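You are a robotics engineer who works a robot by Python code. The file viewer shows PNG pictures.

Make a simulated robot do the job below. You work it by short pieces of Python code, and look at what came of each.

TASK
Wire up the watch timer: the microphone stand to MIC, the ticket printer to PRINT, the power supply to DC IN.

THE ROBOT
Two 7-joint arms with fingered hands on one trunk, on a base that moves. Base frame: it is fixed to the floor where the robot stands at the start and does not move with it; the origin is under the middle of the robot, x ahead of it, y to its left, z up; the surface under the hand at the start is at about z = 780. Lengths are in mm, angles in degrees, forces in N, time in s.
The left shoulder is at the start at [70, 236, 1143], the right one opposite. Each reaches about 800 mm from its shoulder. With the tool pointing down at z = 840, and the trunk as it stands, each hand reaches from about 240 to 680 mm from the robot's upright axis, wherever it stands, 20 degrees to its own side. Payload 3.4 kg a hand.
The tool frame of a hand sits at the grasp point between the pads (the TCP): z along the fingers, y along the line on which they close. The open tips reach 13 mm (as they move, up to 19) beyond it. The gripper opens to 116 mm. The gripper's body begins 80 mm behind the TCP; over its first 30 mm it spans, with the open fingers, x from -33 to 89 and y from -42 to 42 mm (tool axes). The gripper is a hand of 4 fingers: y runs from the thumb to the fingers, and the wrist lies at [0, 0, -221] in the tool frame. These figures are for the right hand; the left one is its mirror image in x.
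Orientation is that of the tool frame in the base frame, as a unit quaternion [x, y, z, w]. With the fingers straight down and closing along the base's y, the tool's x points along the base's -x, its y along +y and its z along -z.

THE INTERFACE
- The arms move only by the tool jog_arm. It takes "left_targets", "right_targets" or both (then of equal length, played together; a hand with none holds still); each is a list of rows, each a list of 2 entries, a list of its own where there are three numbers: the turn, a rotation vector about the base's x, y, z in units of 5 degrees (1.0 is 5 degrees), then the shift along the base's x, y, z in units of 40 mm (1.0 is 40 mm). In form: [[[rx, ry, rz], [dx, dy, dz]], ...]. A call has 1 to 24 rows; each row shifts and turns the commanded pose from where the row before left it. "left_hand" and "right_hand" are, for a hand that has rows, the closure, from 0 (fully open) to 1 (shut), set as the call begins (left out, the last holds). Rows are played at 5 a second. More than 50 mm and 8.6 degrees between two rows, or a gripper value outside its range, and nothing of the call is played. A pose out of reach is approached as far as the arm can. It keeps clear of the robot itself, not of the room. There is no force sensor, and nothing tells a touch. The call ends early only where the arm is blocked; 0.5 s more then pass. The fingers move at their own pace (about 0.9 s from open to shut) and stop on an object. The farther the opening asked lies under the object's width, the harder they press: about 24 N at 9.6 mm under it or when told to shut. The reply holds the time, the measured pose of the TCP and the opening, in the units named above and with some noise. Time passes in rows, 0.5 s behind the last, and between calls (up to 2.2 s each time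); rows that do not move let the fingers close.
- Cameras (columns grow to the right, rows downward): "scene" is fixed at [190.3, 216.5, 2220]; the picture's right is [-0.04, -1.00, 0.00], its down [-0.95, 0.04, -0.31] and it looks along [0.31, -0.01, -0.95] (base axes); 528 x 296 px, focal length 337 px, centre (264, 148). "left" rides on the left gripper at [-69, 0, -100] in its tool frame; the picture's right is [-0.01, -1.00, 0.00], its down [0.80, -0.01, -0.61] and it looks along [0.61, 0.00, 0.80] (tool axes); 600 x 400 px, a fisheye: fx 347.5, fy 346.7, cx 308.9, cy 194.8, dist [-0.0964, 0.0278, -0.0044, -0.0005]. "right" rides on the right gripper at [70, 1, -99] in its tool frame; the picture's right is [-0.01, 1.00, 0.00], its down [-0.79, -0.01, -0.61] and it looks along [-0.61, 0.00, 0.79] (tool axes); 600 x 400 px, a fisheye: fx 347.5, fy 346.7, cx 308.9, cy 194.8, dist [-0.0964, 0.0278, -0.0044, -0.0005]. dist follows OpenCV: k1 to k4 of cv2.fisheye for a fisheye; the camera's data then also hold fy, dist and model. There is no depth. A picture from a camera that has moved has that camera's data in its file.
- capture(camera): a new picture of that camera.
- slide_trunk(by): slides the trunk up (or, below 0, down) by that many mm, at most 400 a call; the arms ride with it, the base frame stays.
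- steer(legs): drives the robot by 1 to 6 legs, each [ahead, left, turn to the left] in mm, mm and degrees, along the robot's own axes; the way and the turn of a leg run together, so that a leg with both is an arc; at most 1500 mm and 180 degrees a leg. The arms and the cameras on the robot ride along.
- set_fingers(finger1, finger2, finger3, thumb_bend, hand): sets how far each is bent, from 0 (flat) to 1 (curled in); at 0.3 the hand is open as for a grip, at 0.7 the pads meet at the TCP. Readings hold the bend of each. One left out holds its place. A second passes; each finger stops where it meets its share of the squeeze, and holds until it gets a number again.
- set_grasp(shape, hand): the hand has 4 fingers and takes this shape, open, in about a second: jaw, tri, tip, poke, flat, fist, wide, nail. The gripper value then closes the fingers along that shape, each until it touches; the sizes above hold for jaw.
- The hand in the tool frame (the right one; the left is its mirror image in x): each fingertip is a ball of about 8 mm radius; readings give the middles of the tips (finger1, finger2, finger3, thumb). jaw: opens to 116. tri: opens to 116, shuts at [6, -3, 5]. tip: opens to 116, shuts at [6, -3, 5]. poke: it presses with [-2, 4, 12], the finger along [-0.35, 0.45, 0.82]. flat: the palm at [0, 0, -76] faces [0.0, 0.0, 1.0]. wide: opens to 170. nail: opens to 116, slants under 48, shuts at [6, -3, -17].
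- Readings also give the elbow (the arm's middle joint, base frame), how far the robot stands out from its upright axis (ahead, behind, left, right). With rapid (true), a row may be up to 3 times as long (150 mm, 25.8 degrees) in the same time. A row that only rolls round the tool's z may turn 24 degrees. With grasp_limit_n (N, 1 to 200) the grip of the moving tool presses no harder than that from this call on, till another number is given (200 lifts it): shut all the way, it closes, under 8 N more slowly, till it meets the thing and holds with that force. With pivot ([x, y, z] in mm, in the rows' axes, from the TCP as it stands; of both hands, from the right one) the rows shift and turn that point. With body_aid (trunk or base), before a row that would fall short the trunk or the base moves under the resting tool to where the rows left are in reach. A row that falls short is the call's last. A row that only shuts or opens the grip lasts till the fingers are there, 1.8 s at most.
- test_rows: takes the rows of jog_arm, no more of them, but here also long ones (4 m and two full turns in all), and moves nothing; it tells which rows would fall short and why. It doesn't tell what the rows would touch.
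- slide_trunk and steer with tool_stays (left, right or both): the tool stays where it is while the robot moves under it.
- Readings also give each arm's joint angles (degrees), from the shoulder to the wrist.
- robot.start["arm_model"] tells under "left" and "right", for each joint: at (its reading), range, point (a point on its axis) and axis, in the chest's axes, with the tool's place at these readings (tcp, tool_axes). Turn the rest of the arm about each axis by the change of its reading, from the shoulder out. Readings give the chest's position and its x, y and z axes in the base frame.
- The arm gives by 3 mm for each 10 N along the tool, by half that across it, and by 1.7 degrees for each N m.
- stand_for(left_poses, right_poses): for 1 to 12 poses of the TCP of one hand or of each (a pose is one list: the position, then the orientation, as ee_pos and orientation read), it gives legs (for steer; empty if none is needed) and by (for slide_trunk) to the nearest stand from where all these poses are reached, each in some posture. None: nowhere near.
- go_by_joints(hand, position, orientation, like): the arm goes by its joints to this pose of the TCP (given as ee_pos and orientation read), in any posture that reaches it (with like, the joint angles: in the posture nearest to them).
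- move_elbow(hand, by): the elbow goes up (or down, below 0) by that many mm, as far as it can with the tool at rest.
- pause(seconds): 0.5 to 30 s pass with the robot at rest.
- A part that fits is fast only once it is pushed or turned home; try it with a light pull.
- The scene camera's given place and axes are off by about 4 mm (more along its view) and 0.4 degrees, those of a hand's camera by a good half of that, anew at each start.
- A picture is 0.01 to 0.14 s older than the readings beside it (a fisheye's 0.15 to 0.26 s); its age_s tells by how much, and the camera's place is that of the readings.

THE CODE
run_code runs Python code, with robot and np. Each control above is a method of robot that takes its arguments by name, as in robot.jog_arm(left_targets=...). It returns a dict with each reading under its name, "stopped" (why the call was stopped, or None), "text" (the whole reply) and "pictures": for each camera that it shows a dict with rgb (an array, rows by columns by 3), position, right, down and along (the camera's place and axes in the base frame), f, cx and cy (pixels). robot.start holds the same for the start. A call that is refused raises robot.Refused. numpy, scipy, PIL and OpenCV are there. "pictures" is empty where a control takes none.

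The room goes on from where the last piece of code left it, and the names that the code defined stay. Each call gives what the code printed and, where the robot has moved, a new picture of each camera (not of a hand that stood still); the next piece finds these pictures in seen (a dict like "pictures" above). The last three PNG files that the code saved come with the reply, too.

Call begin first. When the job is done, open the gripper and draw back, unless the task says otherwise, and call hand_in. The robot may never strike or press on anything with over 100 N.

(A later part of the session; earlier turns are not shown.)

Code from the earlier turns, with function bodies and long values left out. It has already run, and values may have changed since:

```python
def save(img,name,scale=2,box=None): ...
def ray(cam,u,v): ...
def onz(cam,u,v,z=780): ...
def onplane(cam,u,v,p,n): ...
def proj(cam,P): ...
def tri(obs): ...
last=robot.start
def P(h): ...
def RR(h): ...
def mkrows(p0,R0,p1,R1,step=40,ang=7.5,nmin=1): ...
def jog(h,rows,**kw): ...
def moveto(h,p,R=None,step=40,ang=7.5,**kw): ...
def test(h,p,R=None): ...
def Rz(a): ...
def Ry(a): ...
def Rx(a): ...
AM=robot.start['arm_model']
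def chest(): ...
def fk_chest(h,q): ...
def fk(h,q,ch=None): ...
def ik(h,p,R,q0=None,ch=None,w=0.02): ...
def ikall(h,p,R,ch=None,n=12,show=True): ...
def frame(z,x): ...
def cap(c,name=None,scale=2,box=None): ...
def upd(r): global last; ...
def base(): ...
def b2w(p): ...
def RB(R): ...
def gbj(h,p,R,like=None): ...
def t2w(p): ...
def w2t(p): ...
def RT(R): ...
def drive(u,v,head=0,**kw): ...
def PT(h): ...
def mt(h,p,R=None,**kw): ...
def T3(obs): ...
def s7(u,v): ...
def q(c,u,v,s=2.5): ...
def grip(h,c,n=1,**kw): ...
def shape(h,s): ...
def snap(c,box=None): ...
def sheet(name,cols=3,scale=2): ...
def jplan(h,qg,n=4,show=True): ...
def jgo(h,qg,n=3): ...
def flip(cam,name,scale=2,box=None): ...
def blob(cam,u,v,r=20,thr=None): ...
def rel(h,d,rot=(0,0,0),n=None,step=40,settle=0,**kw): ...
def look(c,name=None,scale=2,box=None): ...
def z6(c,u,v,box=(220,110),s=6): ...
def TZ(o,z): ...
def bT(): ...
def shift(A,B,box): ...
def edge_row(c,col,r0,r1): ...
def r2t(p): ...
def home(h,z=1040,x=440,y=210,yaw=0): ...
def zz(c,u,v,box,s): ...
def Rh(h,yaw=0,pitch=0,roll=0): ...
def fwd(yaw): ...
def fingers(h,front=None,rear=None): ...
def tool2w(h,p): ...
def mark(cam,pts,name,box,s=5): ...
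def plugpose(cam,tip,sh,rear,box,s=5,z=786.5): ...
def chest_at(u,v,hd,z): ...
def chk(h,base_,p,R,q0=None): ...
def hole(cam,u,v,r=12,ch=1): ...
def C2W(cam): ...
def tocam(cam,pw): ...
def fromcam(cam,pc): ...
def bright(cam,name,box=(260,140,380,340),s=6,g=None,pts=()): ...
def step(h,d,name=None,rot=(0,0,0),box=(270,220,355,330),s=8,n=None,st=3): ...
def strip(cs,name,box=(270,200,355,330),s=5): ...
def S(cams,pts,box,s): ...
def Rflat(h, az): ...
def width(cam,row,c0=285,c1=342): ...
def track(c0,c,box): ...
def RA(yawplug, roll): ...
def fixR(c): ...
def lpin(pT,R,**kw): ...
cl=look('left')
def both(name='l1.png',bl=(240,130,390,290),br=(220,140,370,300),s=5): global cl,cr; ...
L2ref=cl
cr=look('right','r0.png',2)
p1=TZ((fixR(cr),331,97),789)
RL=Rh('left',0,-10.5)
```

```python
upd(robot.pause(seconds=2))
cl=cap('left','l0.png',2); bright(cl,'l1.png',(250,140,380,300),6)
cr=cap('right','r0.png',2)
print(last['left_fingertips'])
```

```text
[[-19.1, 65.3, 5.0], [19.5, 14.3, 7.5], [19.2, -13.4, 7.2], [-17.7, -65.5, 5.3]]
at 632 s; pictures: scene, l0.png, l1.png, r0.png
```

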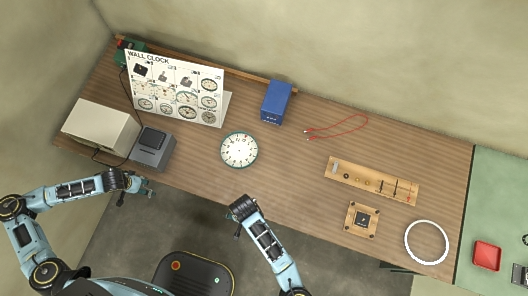

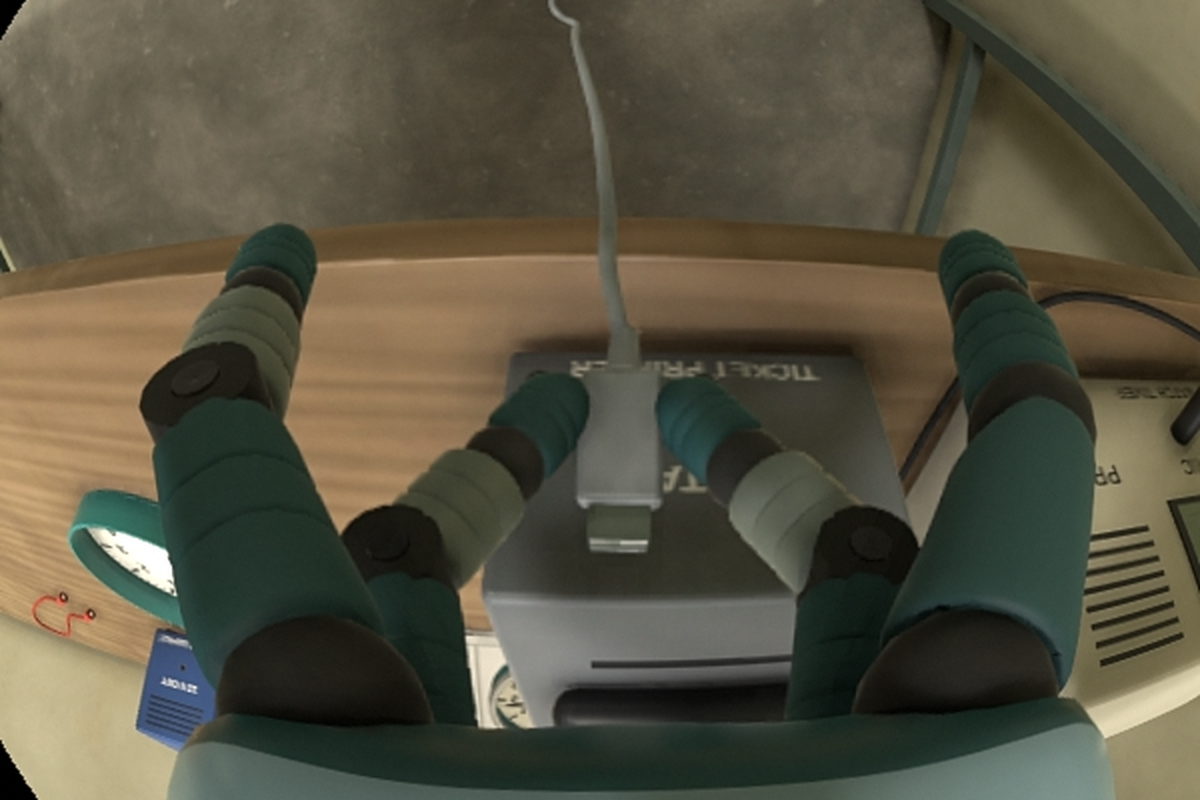

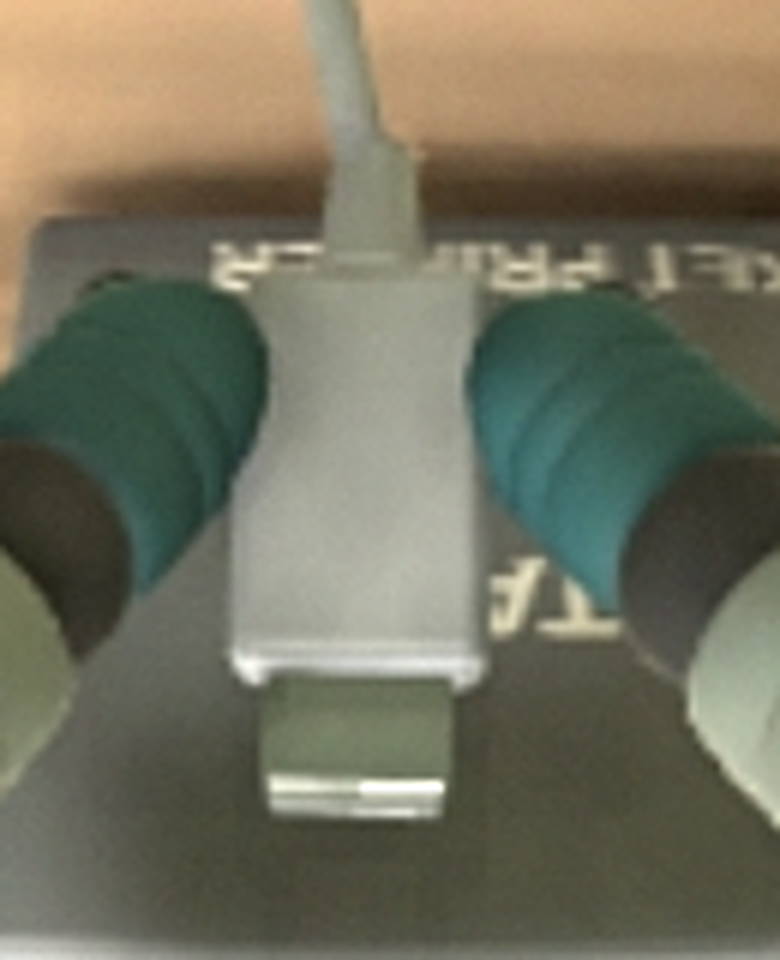

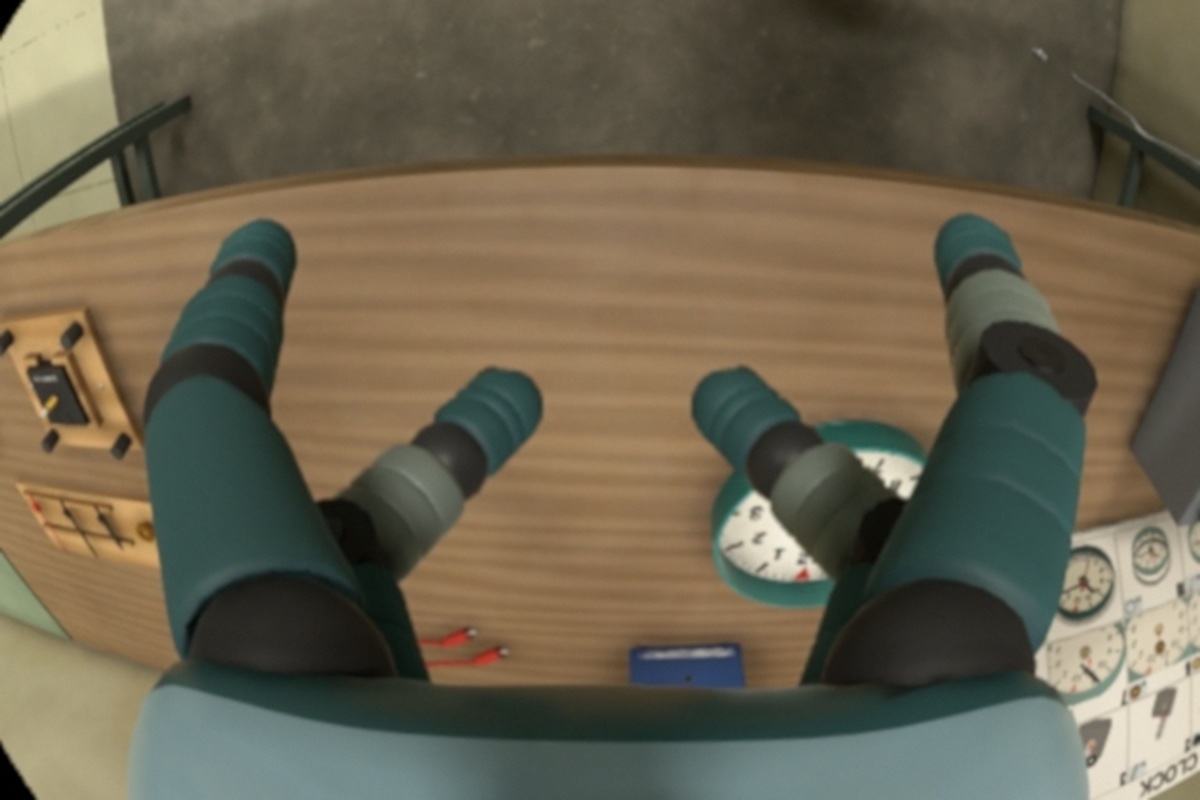

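```python
print(last['trunk travel left (down, up)'], last['chest position'], AM['left']['range'])
q=np.array(last['left_joint angles'])
ch=chest_at(-202,598,0,1164+250)
for yaw in (0,-30,-60):
  q=np.array(last['left_joint angles'])
  for t in np.linspace(0,1,6):
    p=np.array([225,838,1120])*(1-t)+np.array([340,700,1400])*t
    R=Rh('left',yaw*t,-10-115*t)
    q,e,mg=ik('left',t2w(p),RT(R),q,ch)
    print(yaw,round(t,1),q.round(),round(e,1),round(mg),w2t(fk('left',q,ch)[2][3]).round())
```

```text
[-672.0, 268.0] [18.9, 633.7, 1166.4] [[-66.0, 170.0], [-23.0, 147.0], [-147.0, 147.0], [2.0, 144.0], [-164.0, 164.0], [-115.0, 115.0], [-172.0, 172.0]]
0 0.0 [ 71.  66. -84. 122.  69. -79. -33.] 0.0 22 [  -4. 1073. 1372.]
0 0.2 [ 67.  69. -78. 136.  47. -77. -19.] 0.0 8 [ -16. 1079. 1370.]
0 0.4 [ 57.  65. -72. 144.  18. -81. -11.] 0.0 0 [ -12. 1071. 1344.]
0 0.6 [ 33.  53. -57. 143. -17. -79. -17.] 0.0 1 [ -20. 1038. 1268.]
0 0.8 [ 24.  40. -52. 133. -48. -66. -16.] 0.0 11 [ -26.  993. 1217.]
0 1.0 [ 25.  27. -49. 117. -81. -53.   1.] 0.0 27 [ -11.  940. 1193.]
-30 0.0 [ 71.  66. -84. 122.  69. -79. -33.] 0.0 22 [  -4. 1073. 1372.]
-30 0.2 [ 62.  71. -73. 136.  48. -73. -27.] 0.0 8 [ -29. 1084. 1368.]
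-30 0.4 [ 49.  74. -63. 144.  23. -63. -22.] 0.3 0 [ -51. 1091. 1358.]
-30 0.6 [ 29.  71. -49. 143.  -7. -49. -13.] 0.0 1 [ -65. 1087. 1328.]
-30 0.8 [ 19.  59. -41. 134. -43. -34.   4.] 0.0 10 [ -62. 1059. 1272.]
-30 1.0 [ 33.  48. -53. 117. -90. -37.  46.] 0.0 27 [ -12. 1024. 1257.]
-60 0.0 [ 71.  66. -84. 122.  69. -79. -33.] 0.0 22 [  -4. 1073. 1372.]
-60 0.2 [ 58.  73. -68. 136.  51. -69. -36.] 0.0 8 [ -40. 1089. 1367.]
-60 0.4 [ 31.  79. -44. 141.  35. -46. -39.] 0.0 3 [ -81. 1100. 1365.]
-60 0.6 [ 22.  81. -39. 136.   5. -16. -20.] 0.0 8 [ -91. 1102. 1365.]
-60 0.8 [ 10.  56. -21. 122. -21.  10. -10.] 0.0 22 [ -80. 1056. 1260.]
-60 1.0 [ 25.  38. -29. 102.  -0.  34. -32.] 0.0 42 [ -19.  993. 1221.]
at 632 s; pictures: none, as the robot has not moved
```

```python
upd(robot.slide_trunk(by=150)); print(PT('left'),last['chest position'])
upd(robot.steer(legs=[[-100,0,0]])); print(bT(),PT('left'))
pp=w2t(tool2w('left',[19,0,7]))
def lp(pT,R,**kw): return mt('left',np.array(pT)-R.apply([19,0,7]),R,**kw)
lp([215,790,1080],Rh('left',-10,-40),step=20,ang=5)
lp([235,760,1200],Rh('left',-20,-90),step=20,ang=5)
cl=look('left','l0.png',2); print(last['left_fingertips'])
```

```text
[ 226.06  840.69 1018.6 ] [19.3, 633.4, 1314.9]
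[-311.96  599.47    0.4 ] [ 125.97  839.82 1019.1 ]
left T [ 194.72  794.19 1073.4 ] err [-1.51  0.88  0.25] ang 0.09 j [68.7, 66.1, -81.7, 129.2, 41.6, -64.2, -28.3] elbowT [-113.03 1074.64 1266.3 ]
left T [ 230.78  761.06 1183.  ] err [ 2.36 -1.33  2.  ] ang 0.28 j [51.1, 70.8, -77.2, 131.6, -36.6, -42.5, 14.7] elbowT [-145.98 1087.26 1245.2 ]
[[-19.1, 65.3, 5.0], [19.5, 14.3, 7.5], [19.2, -13.4, 7.2], [-17.7, -65.5, 5.3]]
at 644 s; pictures: scene, right, left, l0.png
```

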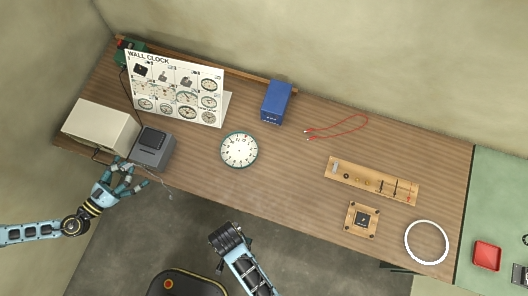

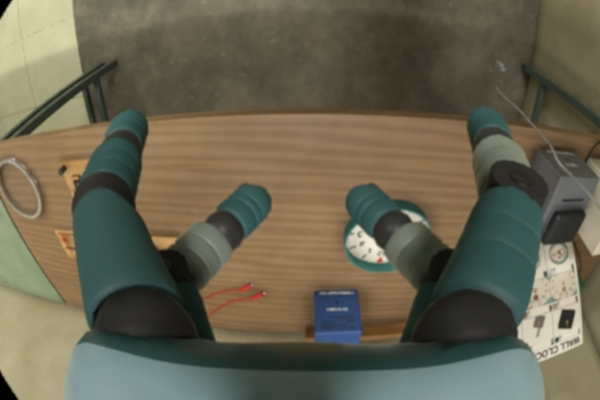

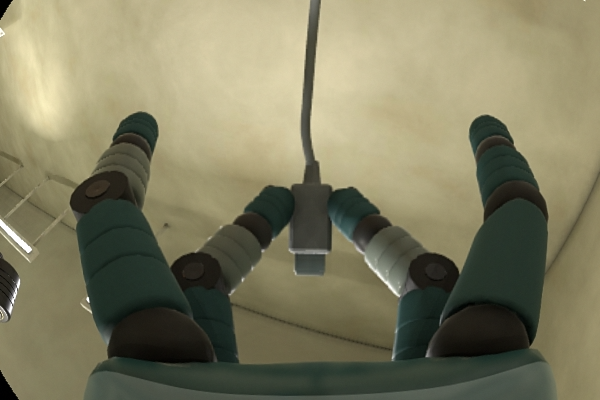

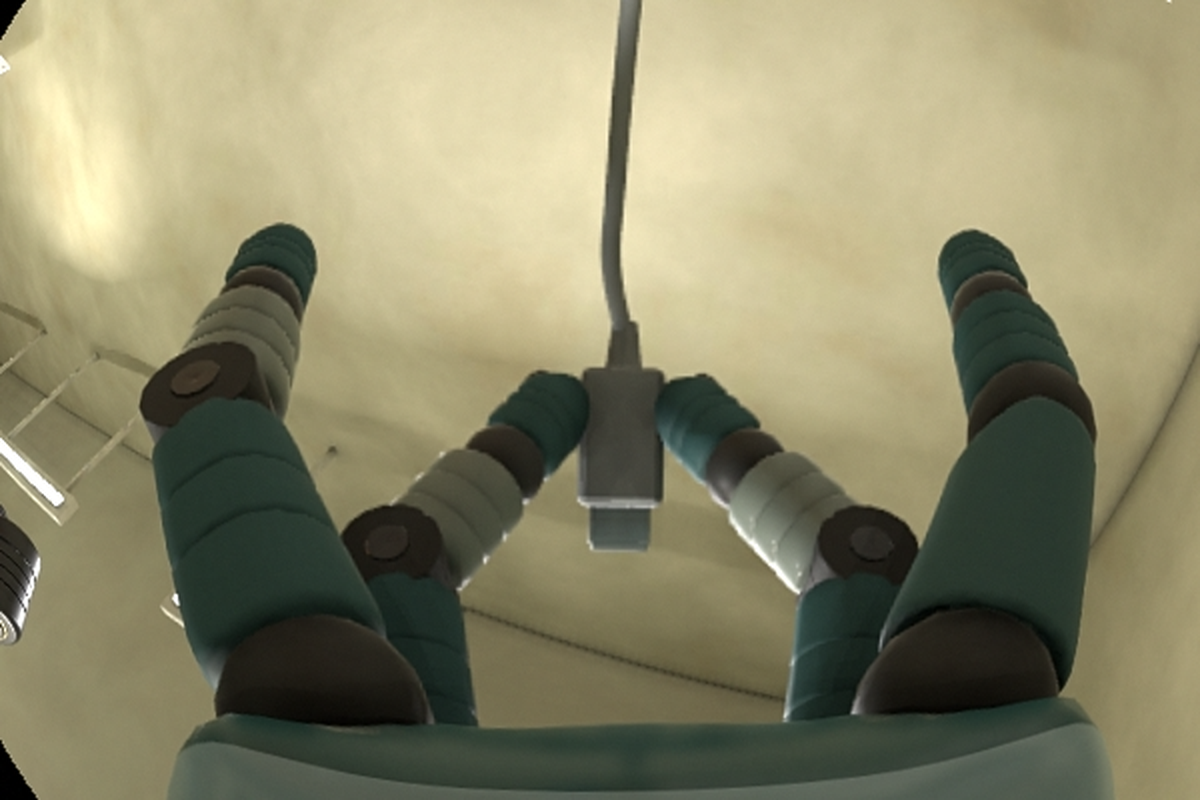

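```python
def plugpx(cam,rel_,sp=-20,h='left'):
    # px rows of rear-top, shoulder-top, blade tip top
    a=np.radians(rel_); ax=np.array([np.cos(a),0,-np.sin(a)]); up=np.array([-np.sin(a),0,-np.cos(a)])
    c0=np.array([19.3,0.4,7.3])
    pts=[c0+ax*(-27-sp)+up*4.25,c0+ax*(0-sp)+up*4.25,c0+ax*(10-sp)+up*1.5,c0+ax*(10-sp)-up*1.5]
    return np.array([proj(cam,tool2w(h,p))[1] for p in pts]).round(1)
for r in (-20,-10,0,10,20,30,40,50,60): print(r,plugpx(cl,r))
lp([235,750,1300],Rh('left',-25,-135),step=20,ang=5)
a=look('left'); upd(robot.pause(seconds=4)); b=cap('left')
strip([cl,a,b],'l1.png',(270,140,360,290),5)
```

```text
-20 [210.7 241.1 244.7 239. ]
-10 [206.9 247.1 254.1 248.8]
0 [203.3 252.2 262.7 257.9]
10 [199.9 256.4 270.3 266.1]
20 [196.8 259.4 276.6 273.2]
30 [194.2 261.1 281.4 278.9]
40 [192.2 261.3 284.5 283. ]
50 [190.8 259.9 285.5 285.2]
60 [190.  256.8 284.2 285.2]
left T [ 241.66  746.35 1279.5 ] err [-1.03 -0.07 -2.12] ang 0.45 j [47.4, 53.0, -74.2, 108.3, -96.2, -61.0, 56.5] elbowT [ -95.62 1036.85 1190.2 ]
at 654 s; pictures: scene, left, l1.png
```

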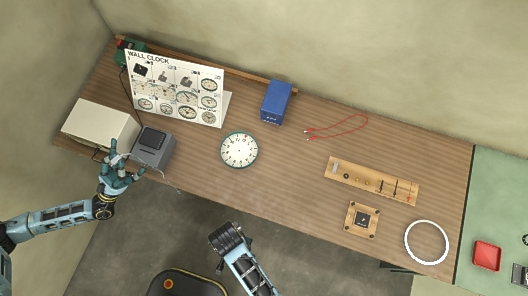

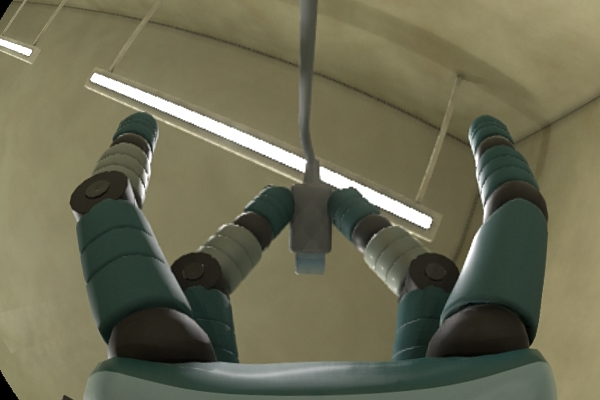

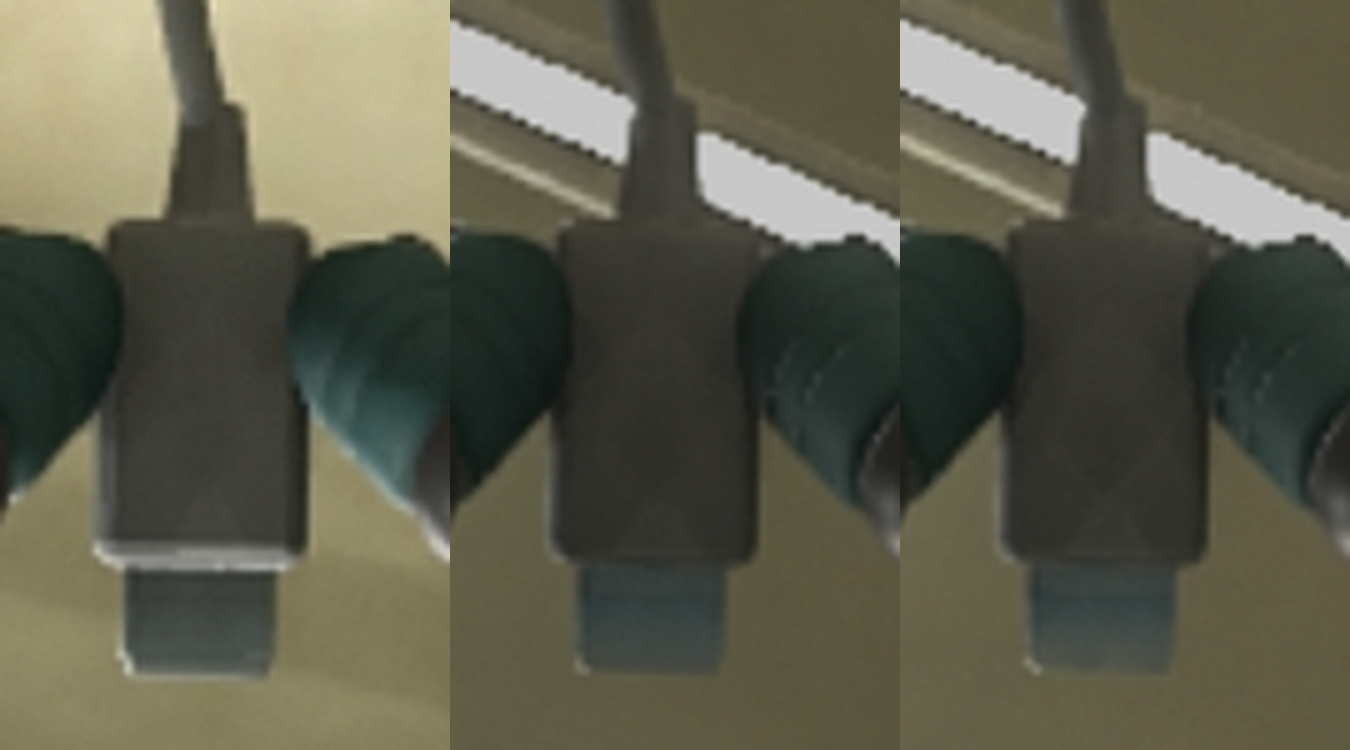

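```python
import time
t0=time.time()
cs=[]
for i in range(2):
    upd(robot.pause(seconds=25)); cs.append(cap('left'))
strip([b]+cs,'l1.png',(270,140,360,290),5); print(time.time()-t0,last['left_fingertips'])
```

```text
70.64231538772583 [[-19.1, 65.3, 5.0], [19.4, 14.7, 8.7], [18.8, -11.7, 6.6], [-17.7, -65.5, 5.3]]
at 704 s; pictures: scene, l1.png
```

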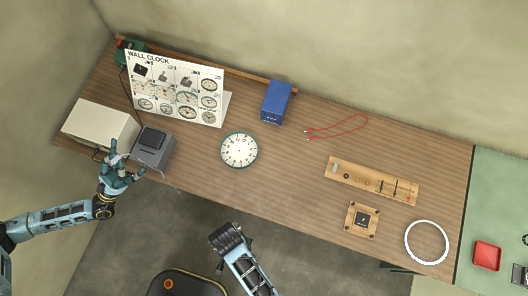

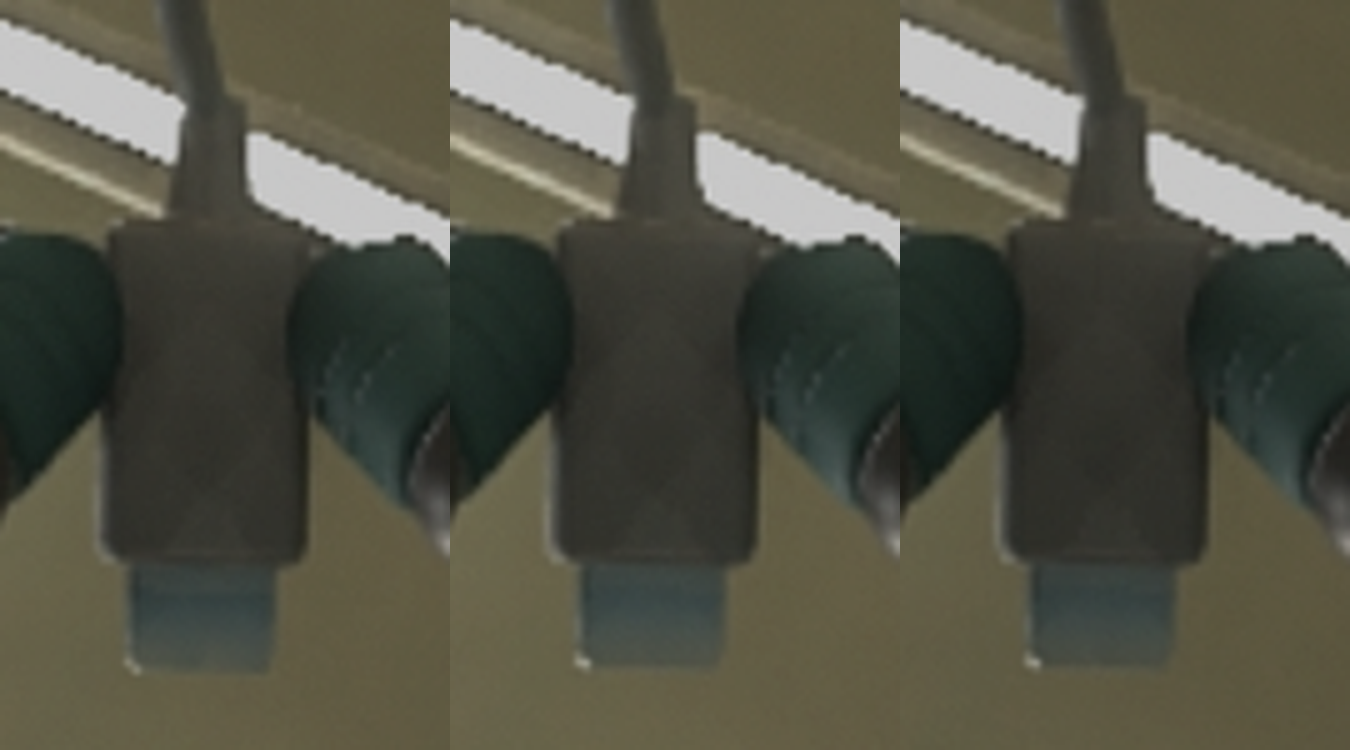

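```python
lp([235,760,1200],Rh('left',-20,-90),step=20,ang=5)
lp([215,760,1080],Rh('left',-10,-40),step=20,ang=5)
lp([215,720,1010],Rh('left',0,-15),step=20,ang=5)
upd(robot.steer(legs=[[80,0,0]])); print(bT(),PT('left'))
fingers('left',rear=0.15)
upd(robot.slide_trunk(by=-150)); print(PT('left'),PT('right'))
cl=look('left','l0.png',2)
```

```text
left T [ 227.36  763.62 1183.2 ] err [-1.06  1.23  2.2 ] ang 0.31 j [48.5, 71.3, -74.6, 131.8, -36.7, -41.4, 14.5] elbowT [-150.68 1084.42 1244.5 ]
left T [ 196.24  762.29 1073.3 ] err [ 0.01 -1.02  0.15] ang 0.45 j [66.0, 59.1, -79.8, 127.8, 38.3, -69.1, -25.9] elbowT [ -87.81 1054.43 1255.7 ]
left T [ 196.33  720.55 1010.9 ] err [ 1.5   0.55 -0.94] ang 0.17 j [69.3, 38.0, -81.3, 103.7, 59.6, -83.1, -24.8] elbowT [ -19.98  980.57 1234.5 ]
[-227.06  600.4     0.3 ] [ 272.34  720.7  1011.  ]
left tips [[-19.1, 80.2, -2.9], [19.4, 14.7, 8.7], [18.8, -11.7, 6.6], [-17.9, -79.5, -1.7]] bend [0.15, 0.64, 0.66, 0.08] gap 144.5
[273.46 722.83 861.8 ] [ 203.68  373.87 1000.7 ]
at 717 s; pictures: scene, right, left, l0.png
```

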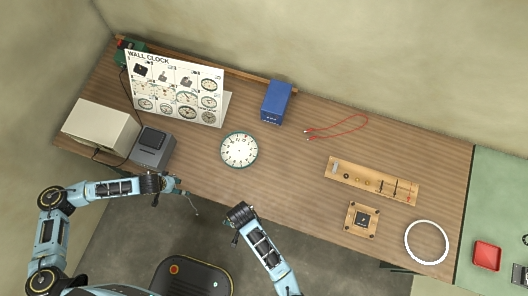

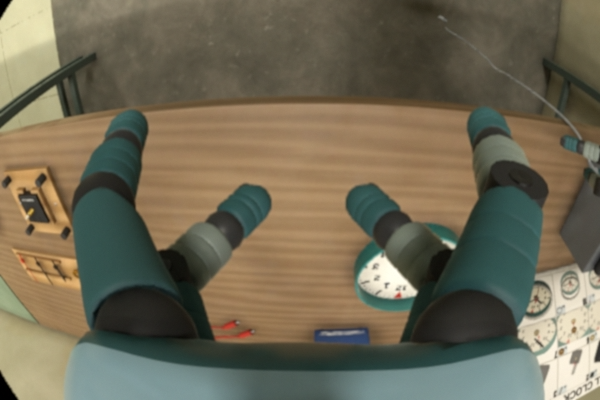

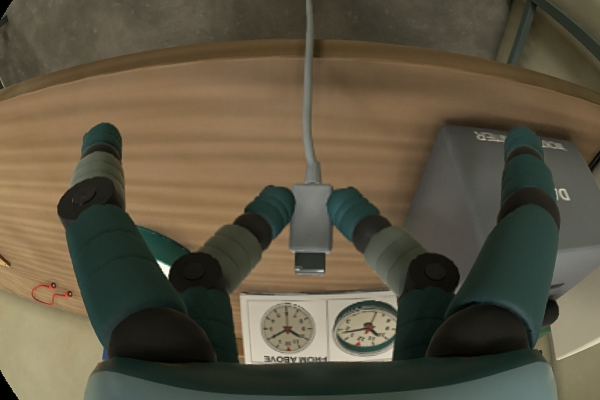

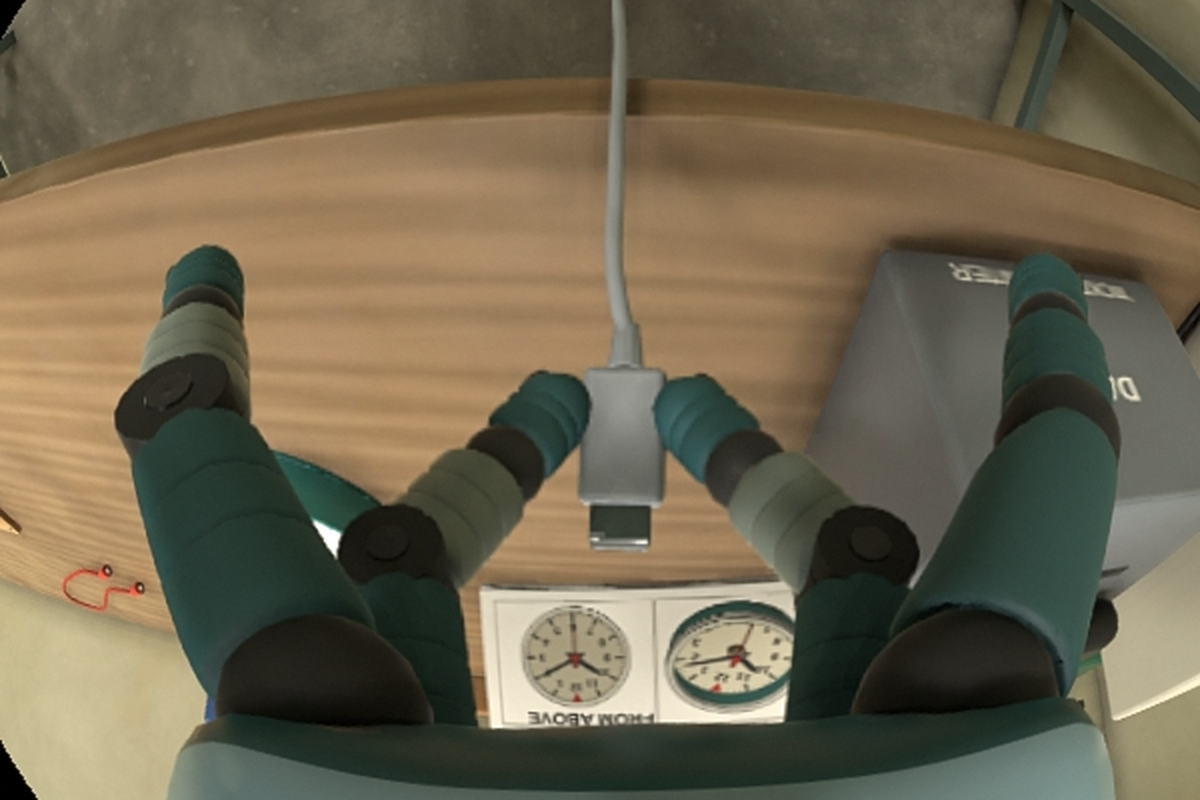

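```python
print('edge',TZ((cl,310,58),781))
lp([296,690,812],Rh('left',0,0),step=15,ang=5)
a=look('left')
lp([300,690,797],Rh('left',0,0),step=5); b=look('left')
lp([304,690,791.5],Rh('left',0,0),step=2); c=look('left')
strip([a,b,c],'l1.png',(270,140,360,290),5); print(w2t(tool2w('left',[19,0,7])),last['left_fingertips'])
```

```text
edge [274.15 722.64 781.  ]
left T [277.6  687.96 817.9 ] err [ 0.6  -2.04 -1.1 ] ang 0.09 j [68.0, 24.2, -81.2, 80.9, 70.4, -86.3, -34.4] elbowT [  82.71  921.95 1069.5 ]
left T [281.02 691.06 805.  ] err [0.02 1.06 1.  ] ang 0.29 j [67.1, 23.6, -81.6, 78.9, 69.7, -84.8, -36.0] elbowT [  82.32  919.56 1067.  ]
left T [284.72 688.61 798.3 ] err [-0.28 -1.39 -0.2 ] ang 0.55 j [66.8, 22.2, -82.0, 76.4, 69.2, -84.5, -36.3] elbowT [  81.89  915.87 1061.4 ]
[303.63 688.6  791.3 ] [[-19.1, 80.2, -2.9], [19.4, 14.7, 8.7], [18.8, -11.7, 6.6], [-17.9, -79.5, -1.7]]
at 725 s; pictures: scene, left, l1.png
```

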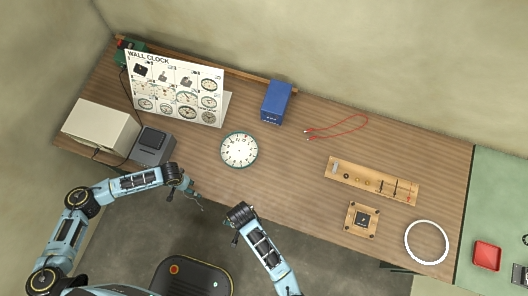

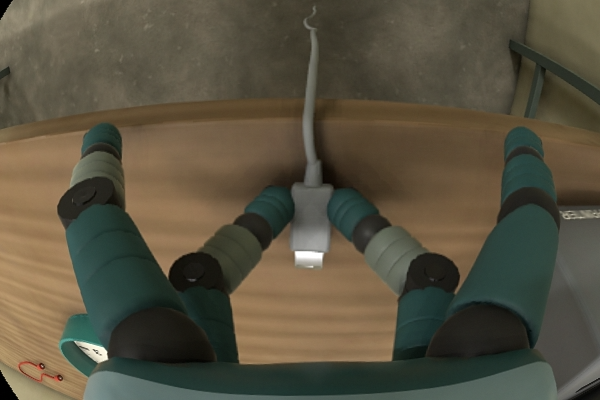

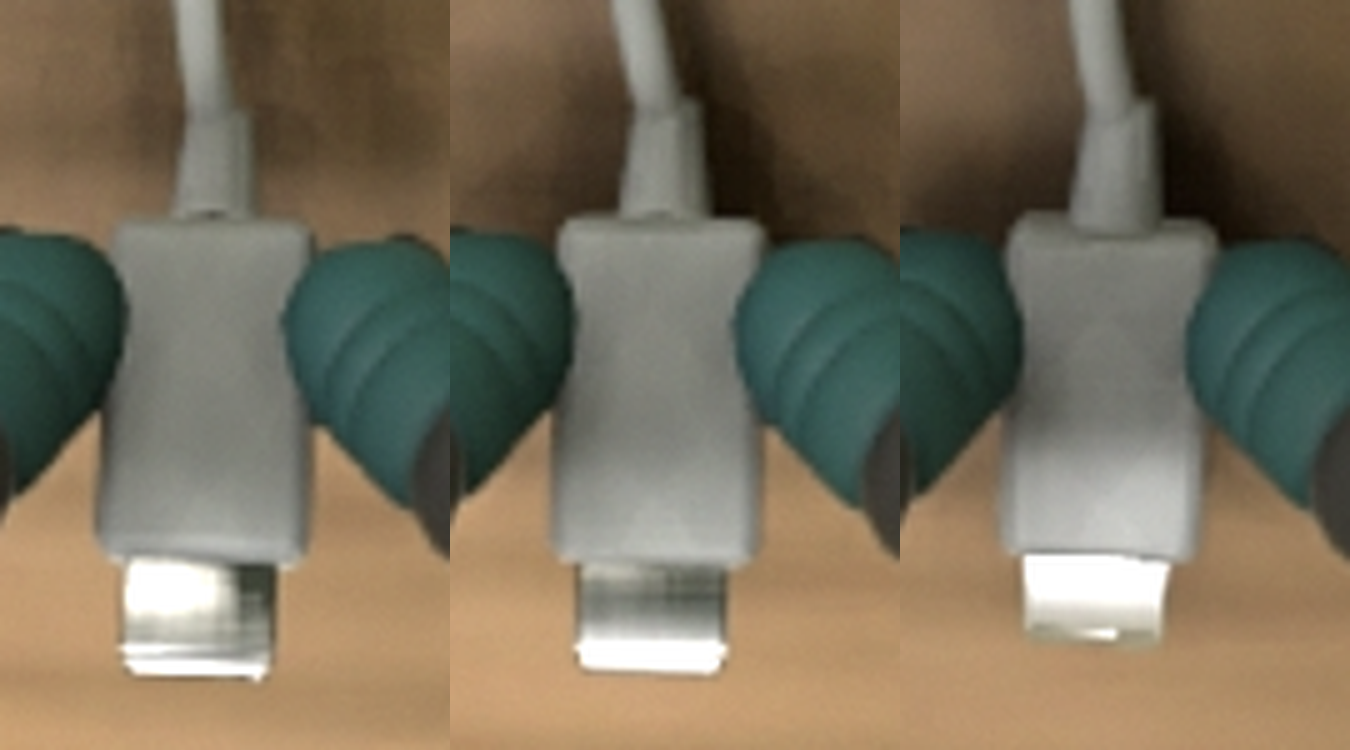

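```python
lp([304,690,797],Rh('left',0,0),step=3)
fingers('left',rear=0.03)
lp([293,690,798],Rh('left',0,-20),step=4,ang=4)
lp([296,690,791.5],Rh('left',0,-22),step=2); a=look('left')
lp([297,690,791.3],Rh('left',0,-35),step=2,ang=3); b=look('left'); print(w2t(tool2w('left',[19,0,7])))
strip([L2ref,a,b],'l1.png',(270,140,360,290),5); print(last['left_fingertips'])
```

```text
left T [284.63 690.28 802.4 ] err [-0.37  0.28 -1.6 ] ang 0.56 j [66.9, 23.4, -81.6, 78.2, 69.2, -84.2, -36.4] elbowT [  80.39  918.73 1065.3 ]
left tips [[-19.5, 88.5, -9.3], [19.4, 14.7, 8.7], [18.8, -11.7, 6.6], [-18.4, -89.7, -8.9]] bend [0.03, 0.65, 0.66, 0.0] gap 164.1
left T [273.95 691.4  798.  ] err [ 1.2   1.4  -0.08] ang 0.21 j [63.4, 32.5, -86.5, 100.0, 47.0, -76.3, -18.5] elbowT [  57.02  960.16 1056.5 ]
left T [275.13 687.99 792.1 ] err [-0.63 -2.01  1.23] ang 0.3 j [62.5, 32.2, -87.4, 100.1, 43.6, -74.9, -16.8] elbowT [  58.28  957.96 1052.6 ]
left T [277.37 692.25 785.8 ] err [-0.05  2.25 -0.34] ang 0.3 j [59.9, 34.8, -92.7, 106.2, 24.3, -71.9, -5.6] elbowT [  45.65  967.1  1043.  ]
[297.75 691.28 791.18]
[[-19.5, 88.5, -9.3], [19.4, 13.2, 8.3], [18.1, -11.0, 7.9], [-18.4, -89.7, -8.9]]
at 734 s; pictures: scene, left, l1.png
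```

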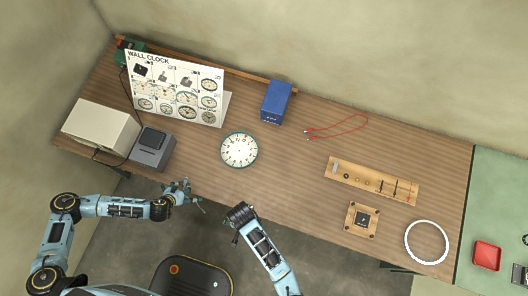

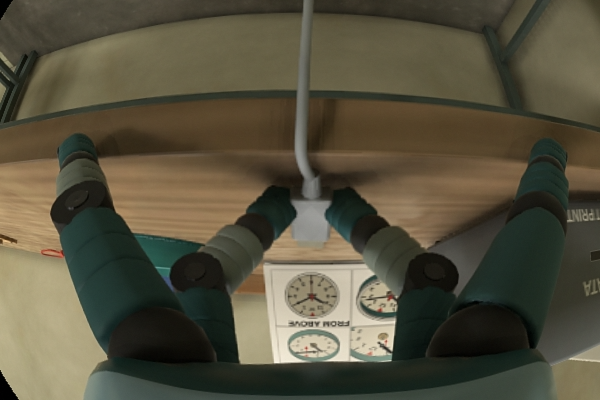

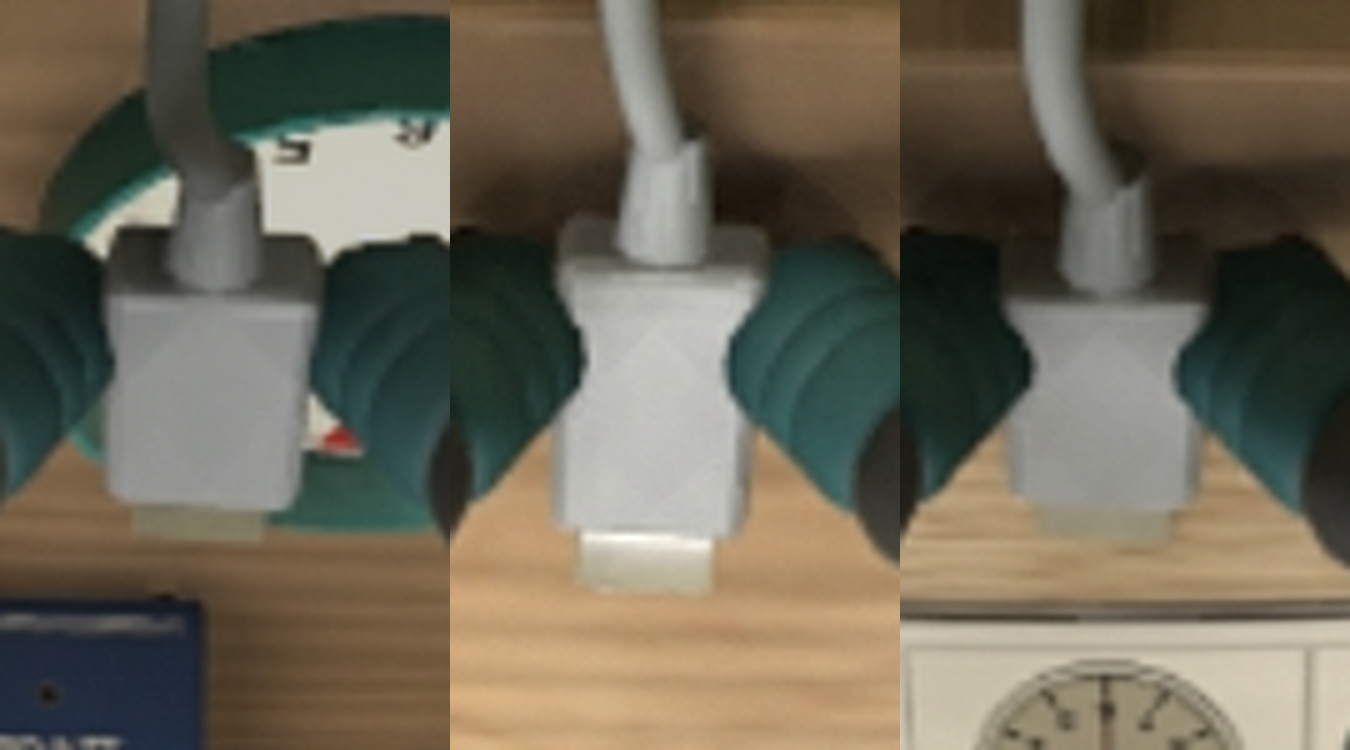

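```python
print(bT(),last['chest position'],last['right_joint angles'])
q0=np.array([80,10,-80,50,80,-90,140.])
for b in [(-227,600,0,1165),(-227,600,0,1100),(-180,600,0,1165),(-180,650,0,1165),(-150,660,0,1165)]:
    for pit in (0,10):
        R=Rh('right',180,pit); p=np.array([315,690,797])-R.apply([-19,0,5])
        chk('right',b,p.round(),R,q0)
    chk('left',b,PT('left').round(),Rh('left',0,-35),np.array(last['left_joint angles']))
```

```text
[-227.06  600.4     0.3 ] [-2.9, 640.9, 1163.9] [85.8, 59.1, -74.6, 114.0, 92.8, -101.2, -34.8]
right (-227, 600, 0, 1165) [334. 690. 802.] q [ 73. -23. -90.  17.  79. -73. 132.] err 18.2 mg 0 elbow [  71.  498. 1097.]
right (-227, 600, 0, 1165) [333. 690. 805.] q [ 70. -22. -81.  24.  60. -73. 138.] err 0.1 mg 1 elbow [  70.  493. 1087.]
left (-227, 600, 0, 1165) [278. 691. 786.] q [ 44.  33. -75. 105.  18. -76. -17.] err 0.0 mg 39 elbow [ 17. 963. 996.]
right (-227, 600, 0, 1100) [334. 690. 802.] q [ 81. -23. -90.  19.  84. -80. 132.] err 10.9 mg 0 elbow [  78.  498. 1062.]
right (-227, 600, 0, 1100) [333. 690. 805.] q [ 77. -15. -84.  38.  67. -81. 144.] err 0.0 mg 8 elbow [  91.  464. 1049.]
left (-227, 600, 0, 1100) [278. 691. 786.] q [ 64.  37. -87. 113.  31. -79. -10.] err 0.0 mg 31 elbow [ 53. 978. 997.]
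right (-180, 600, 0, 1165) [334. 690. 802.] q [ 70. -18. -84.  32.  70. -81. 141.] err 0.0 mg 5 elbow [ 125.  476. 1083.]
right (-180, 600, 0, 1165) [333. 690. 805.] q [ 63.  -9. -77.  54.  49. -83. 152.] err 0.0 mg 14 elbow [ 126.  437. 1050.]
left (-180, 600, 0, 1165) [278. 691. 786.] q [ 45.  37. -82. 115.  15. -80. -10.] err 0.0 mg 29 elbow [  57.  979. 1002.]
right (-180, 650, 0, 1165) [334. 690. 802.] q [ 69.  -3. -84.  52.  69. -83. 145.] err 0.0 mg 20 elbow [ 142.  458. 1072.]
right (-180, 650, 0, 1165) [333. 690. 805.] q [ 60.   2. -74.  68.  48. -86. 152.] err 0.0 mg 20 elbow [ 129.  434. 1035.]
left (-180, 650, 0, 1165) [278. 691. 786.] q [ 45.  27. -82. 109.  14. -84.  -9.] err 0.0 mg 31 elbow [ 71. 985. 986.]
right (-150, 660, 0, 1165) [334. 690. 802.] q [ 67.   4. -83.  67.  67. -85. 152.] err 0.0 mg 20 elbow [ 171.  435. 1060.]
right (-150, 660, 0, 1165) [333. 690. 805.] q [ 58.   7. -75.  79.  47. -89. 157.] err 0.0 mg 15 elbow [ 153.  420. 1025.]
left (-150, 660, 0, 1165) [278. 691. 786.] q [ 41.  26. -82. 112.  10. -88.  -8.] err 0.0 mg 27 elbow [ 90. 990. 972.]
at 734 s; pictures: none, as the robot has not moved
```

```python
fingers('right',front=0.6,rear=0.3)
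mt('right',[270,450,950],Rh('right',-90))
mt('right',[300,500,920],Rh('right',-180,5))
p0=w2t(tool2w('left',[19,0,7]))
upd(robot.steer(legs=[[50,60,0]],tool_stays='left')); print(last['stopped'],bT(),p0,w2t(tool2w('left',[19,0,7])))
c=look('left'); strip([b0 for b0 in (L2ref,c)],'l1.png',(270,140,360,290),5); print(last['left_fingertips'],PT('right'))
cr=cap('right','r0.png',2)
```

```text
right tips [[19.6, 65.9, 4.8], [-19.0, 23.0, 4.8], [-18.7, -22.6, 5.2], [19.6, -66.4, 5.6]] bend [0.3, 0.6, 0.6, 0.26] gap 117.0
right T [270.05 451.38 949.5 ] err [ 0.05  1.38 -0.5 ] ang 0.29 j [82.5, 37.9, -78.6, 94.2, 84.4, -97.3, 55.9] elbowT [  72.76  219.96 1134.  ]
right T [300.08 499.95 919.2 ] err [ 0.08 -0.05 -0.8 ] ang 0.28 j [78.6, 28.3, -78.1, 87.2, 75.1, -93.3, 147.3] elbowT [  91.77  260.33 1115.5 ]
None [-182.69  659.7     0.2 ] [296.29 690.62 791.09] [296.64 689.68 791.19]
[[-19.5, 88.5, -9.3], [19.4, 13.2, 8.3], [18.1, -11.0, 7.9], [-18.4, -89.7, -8.9]] [349.81 559.23 918.9 ]
at 746 s; pictures: scene, right, l1.png, r0.png
```

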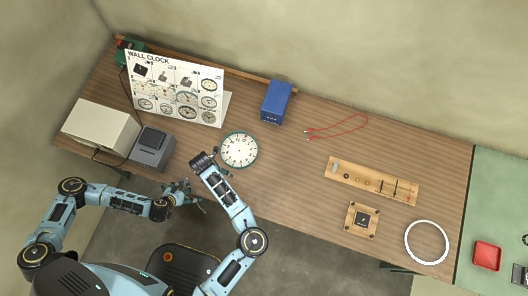

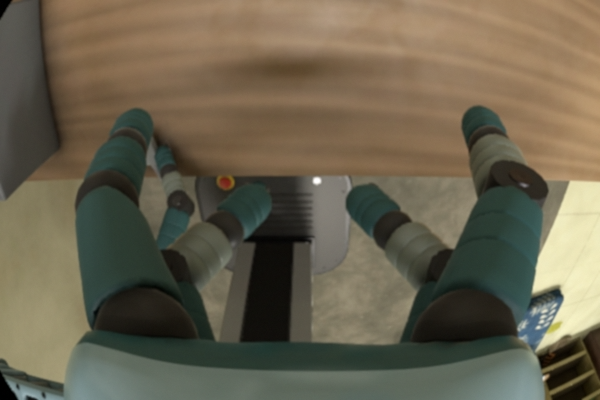

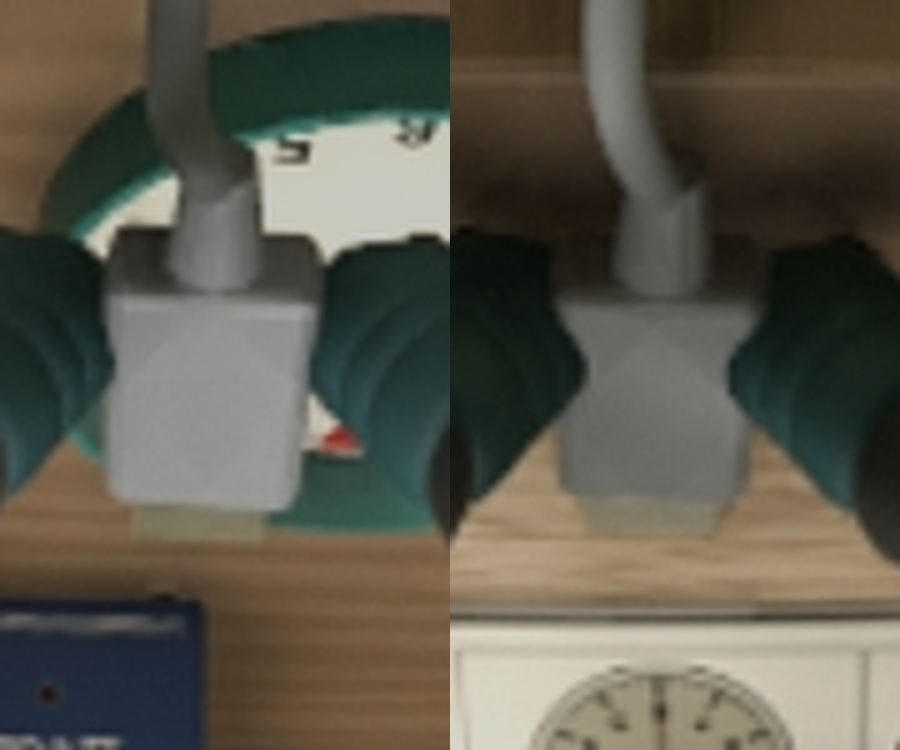

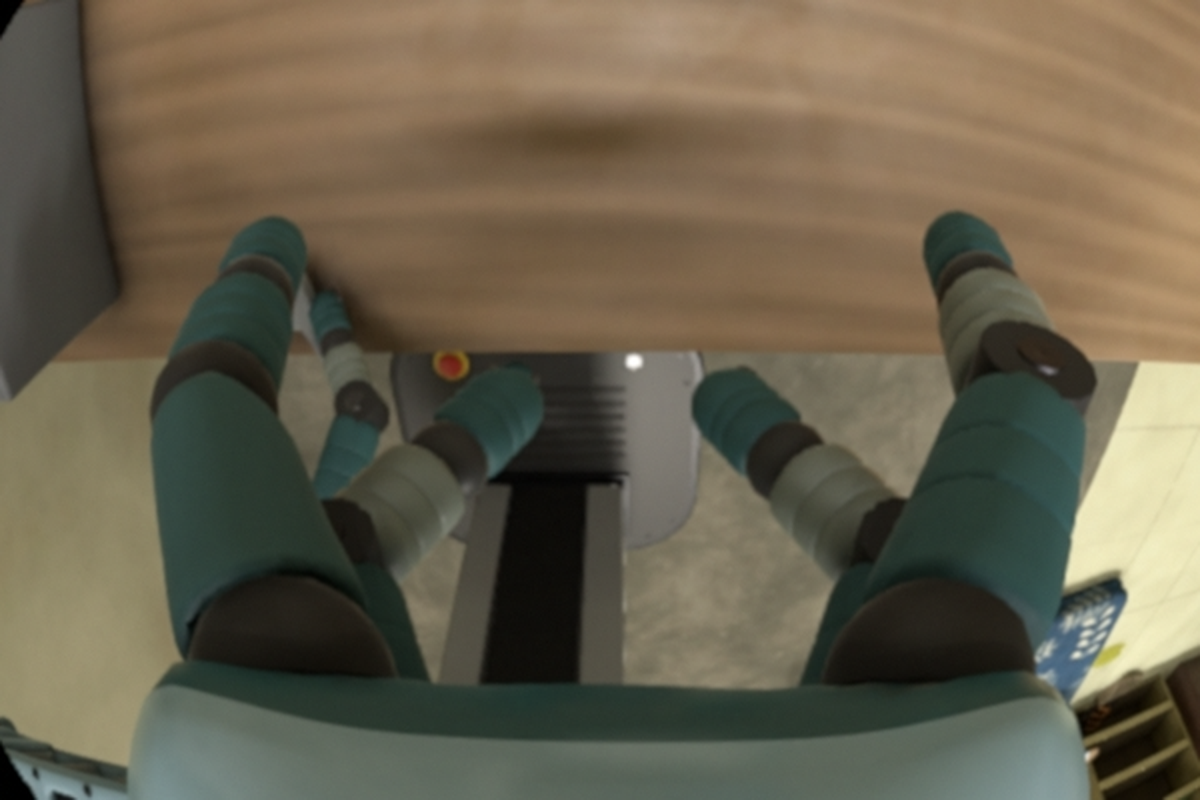

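```python
def rp(pT,R,**kw): return mt('right',np.array(pT)-R.apply([-19,0,5]),R,**kw)
RR0=Rh('right',-180,0)
rp([350,690,860],RR0,step=30)
rp([332,690,815],RR0,step=15)
both(bl=(240,150,390,310),br=(230,110,380,270))
```

```text
right T [367.29 688.66 864.2 ] err [-1.71 -1.34 -0.8 ] ang 0.02 j [75.8, -3.6, -79.9, 48.4, 72.1, -88.6, 141.2] elbowT [ 154.91  469.52 1107.1 ]
right T [352.06 688.81 822.1 ] err [ 1.06 -1.19  2.1 ] ang 0.12 j [72.0, -1.6, -83.8, 52.3, 71.4, -84.1, 144.2] elbowT [ 150.34  460.65 1086.5 ]
L pinch [295.52 690.23 793.23] R pinch [333.01 688.69 818.46]
at 749 s; pictures: scene, right, l1.png
```

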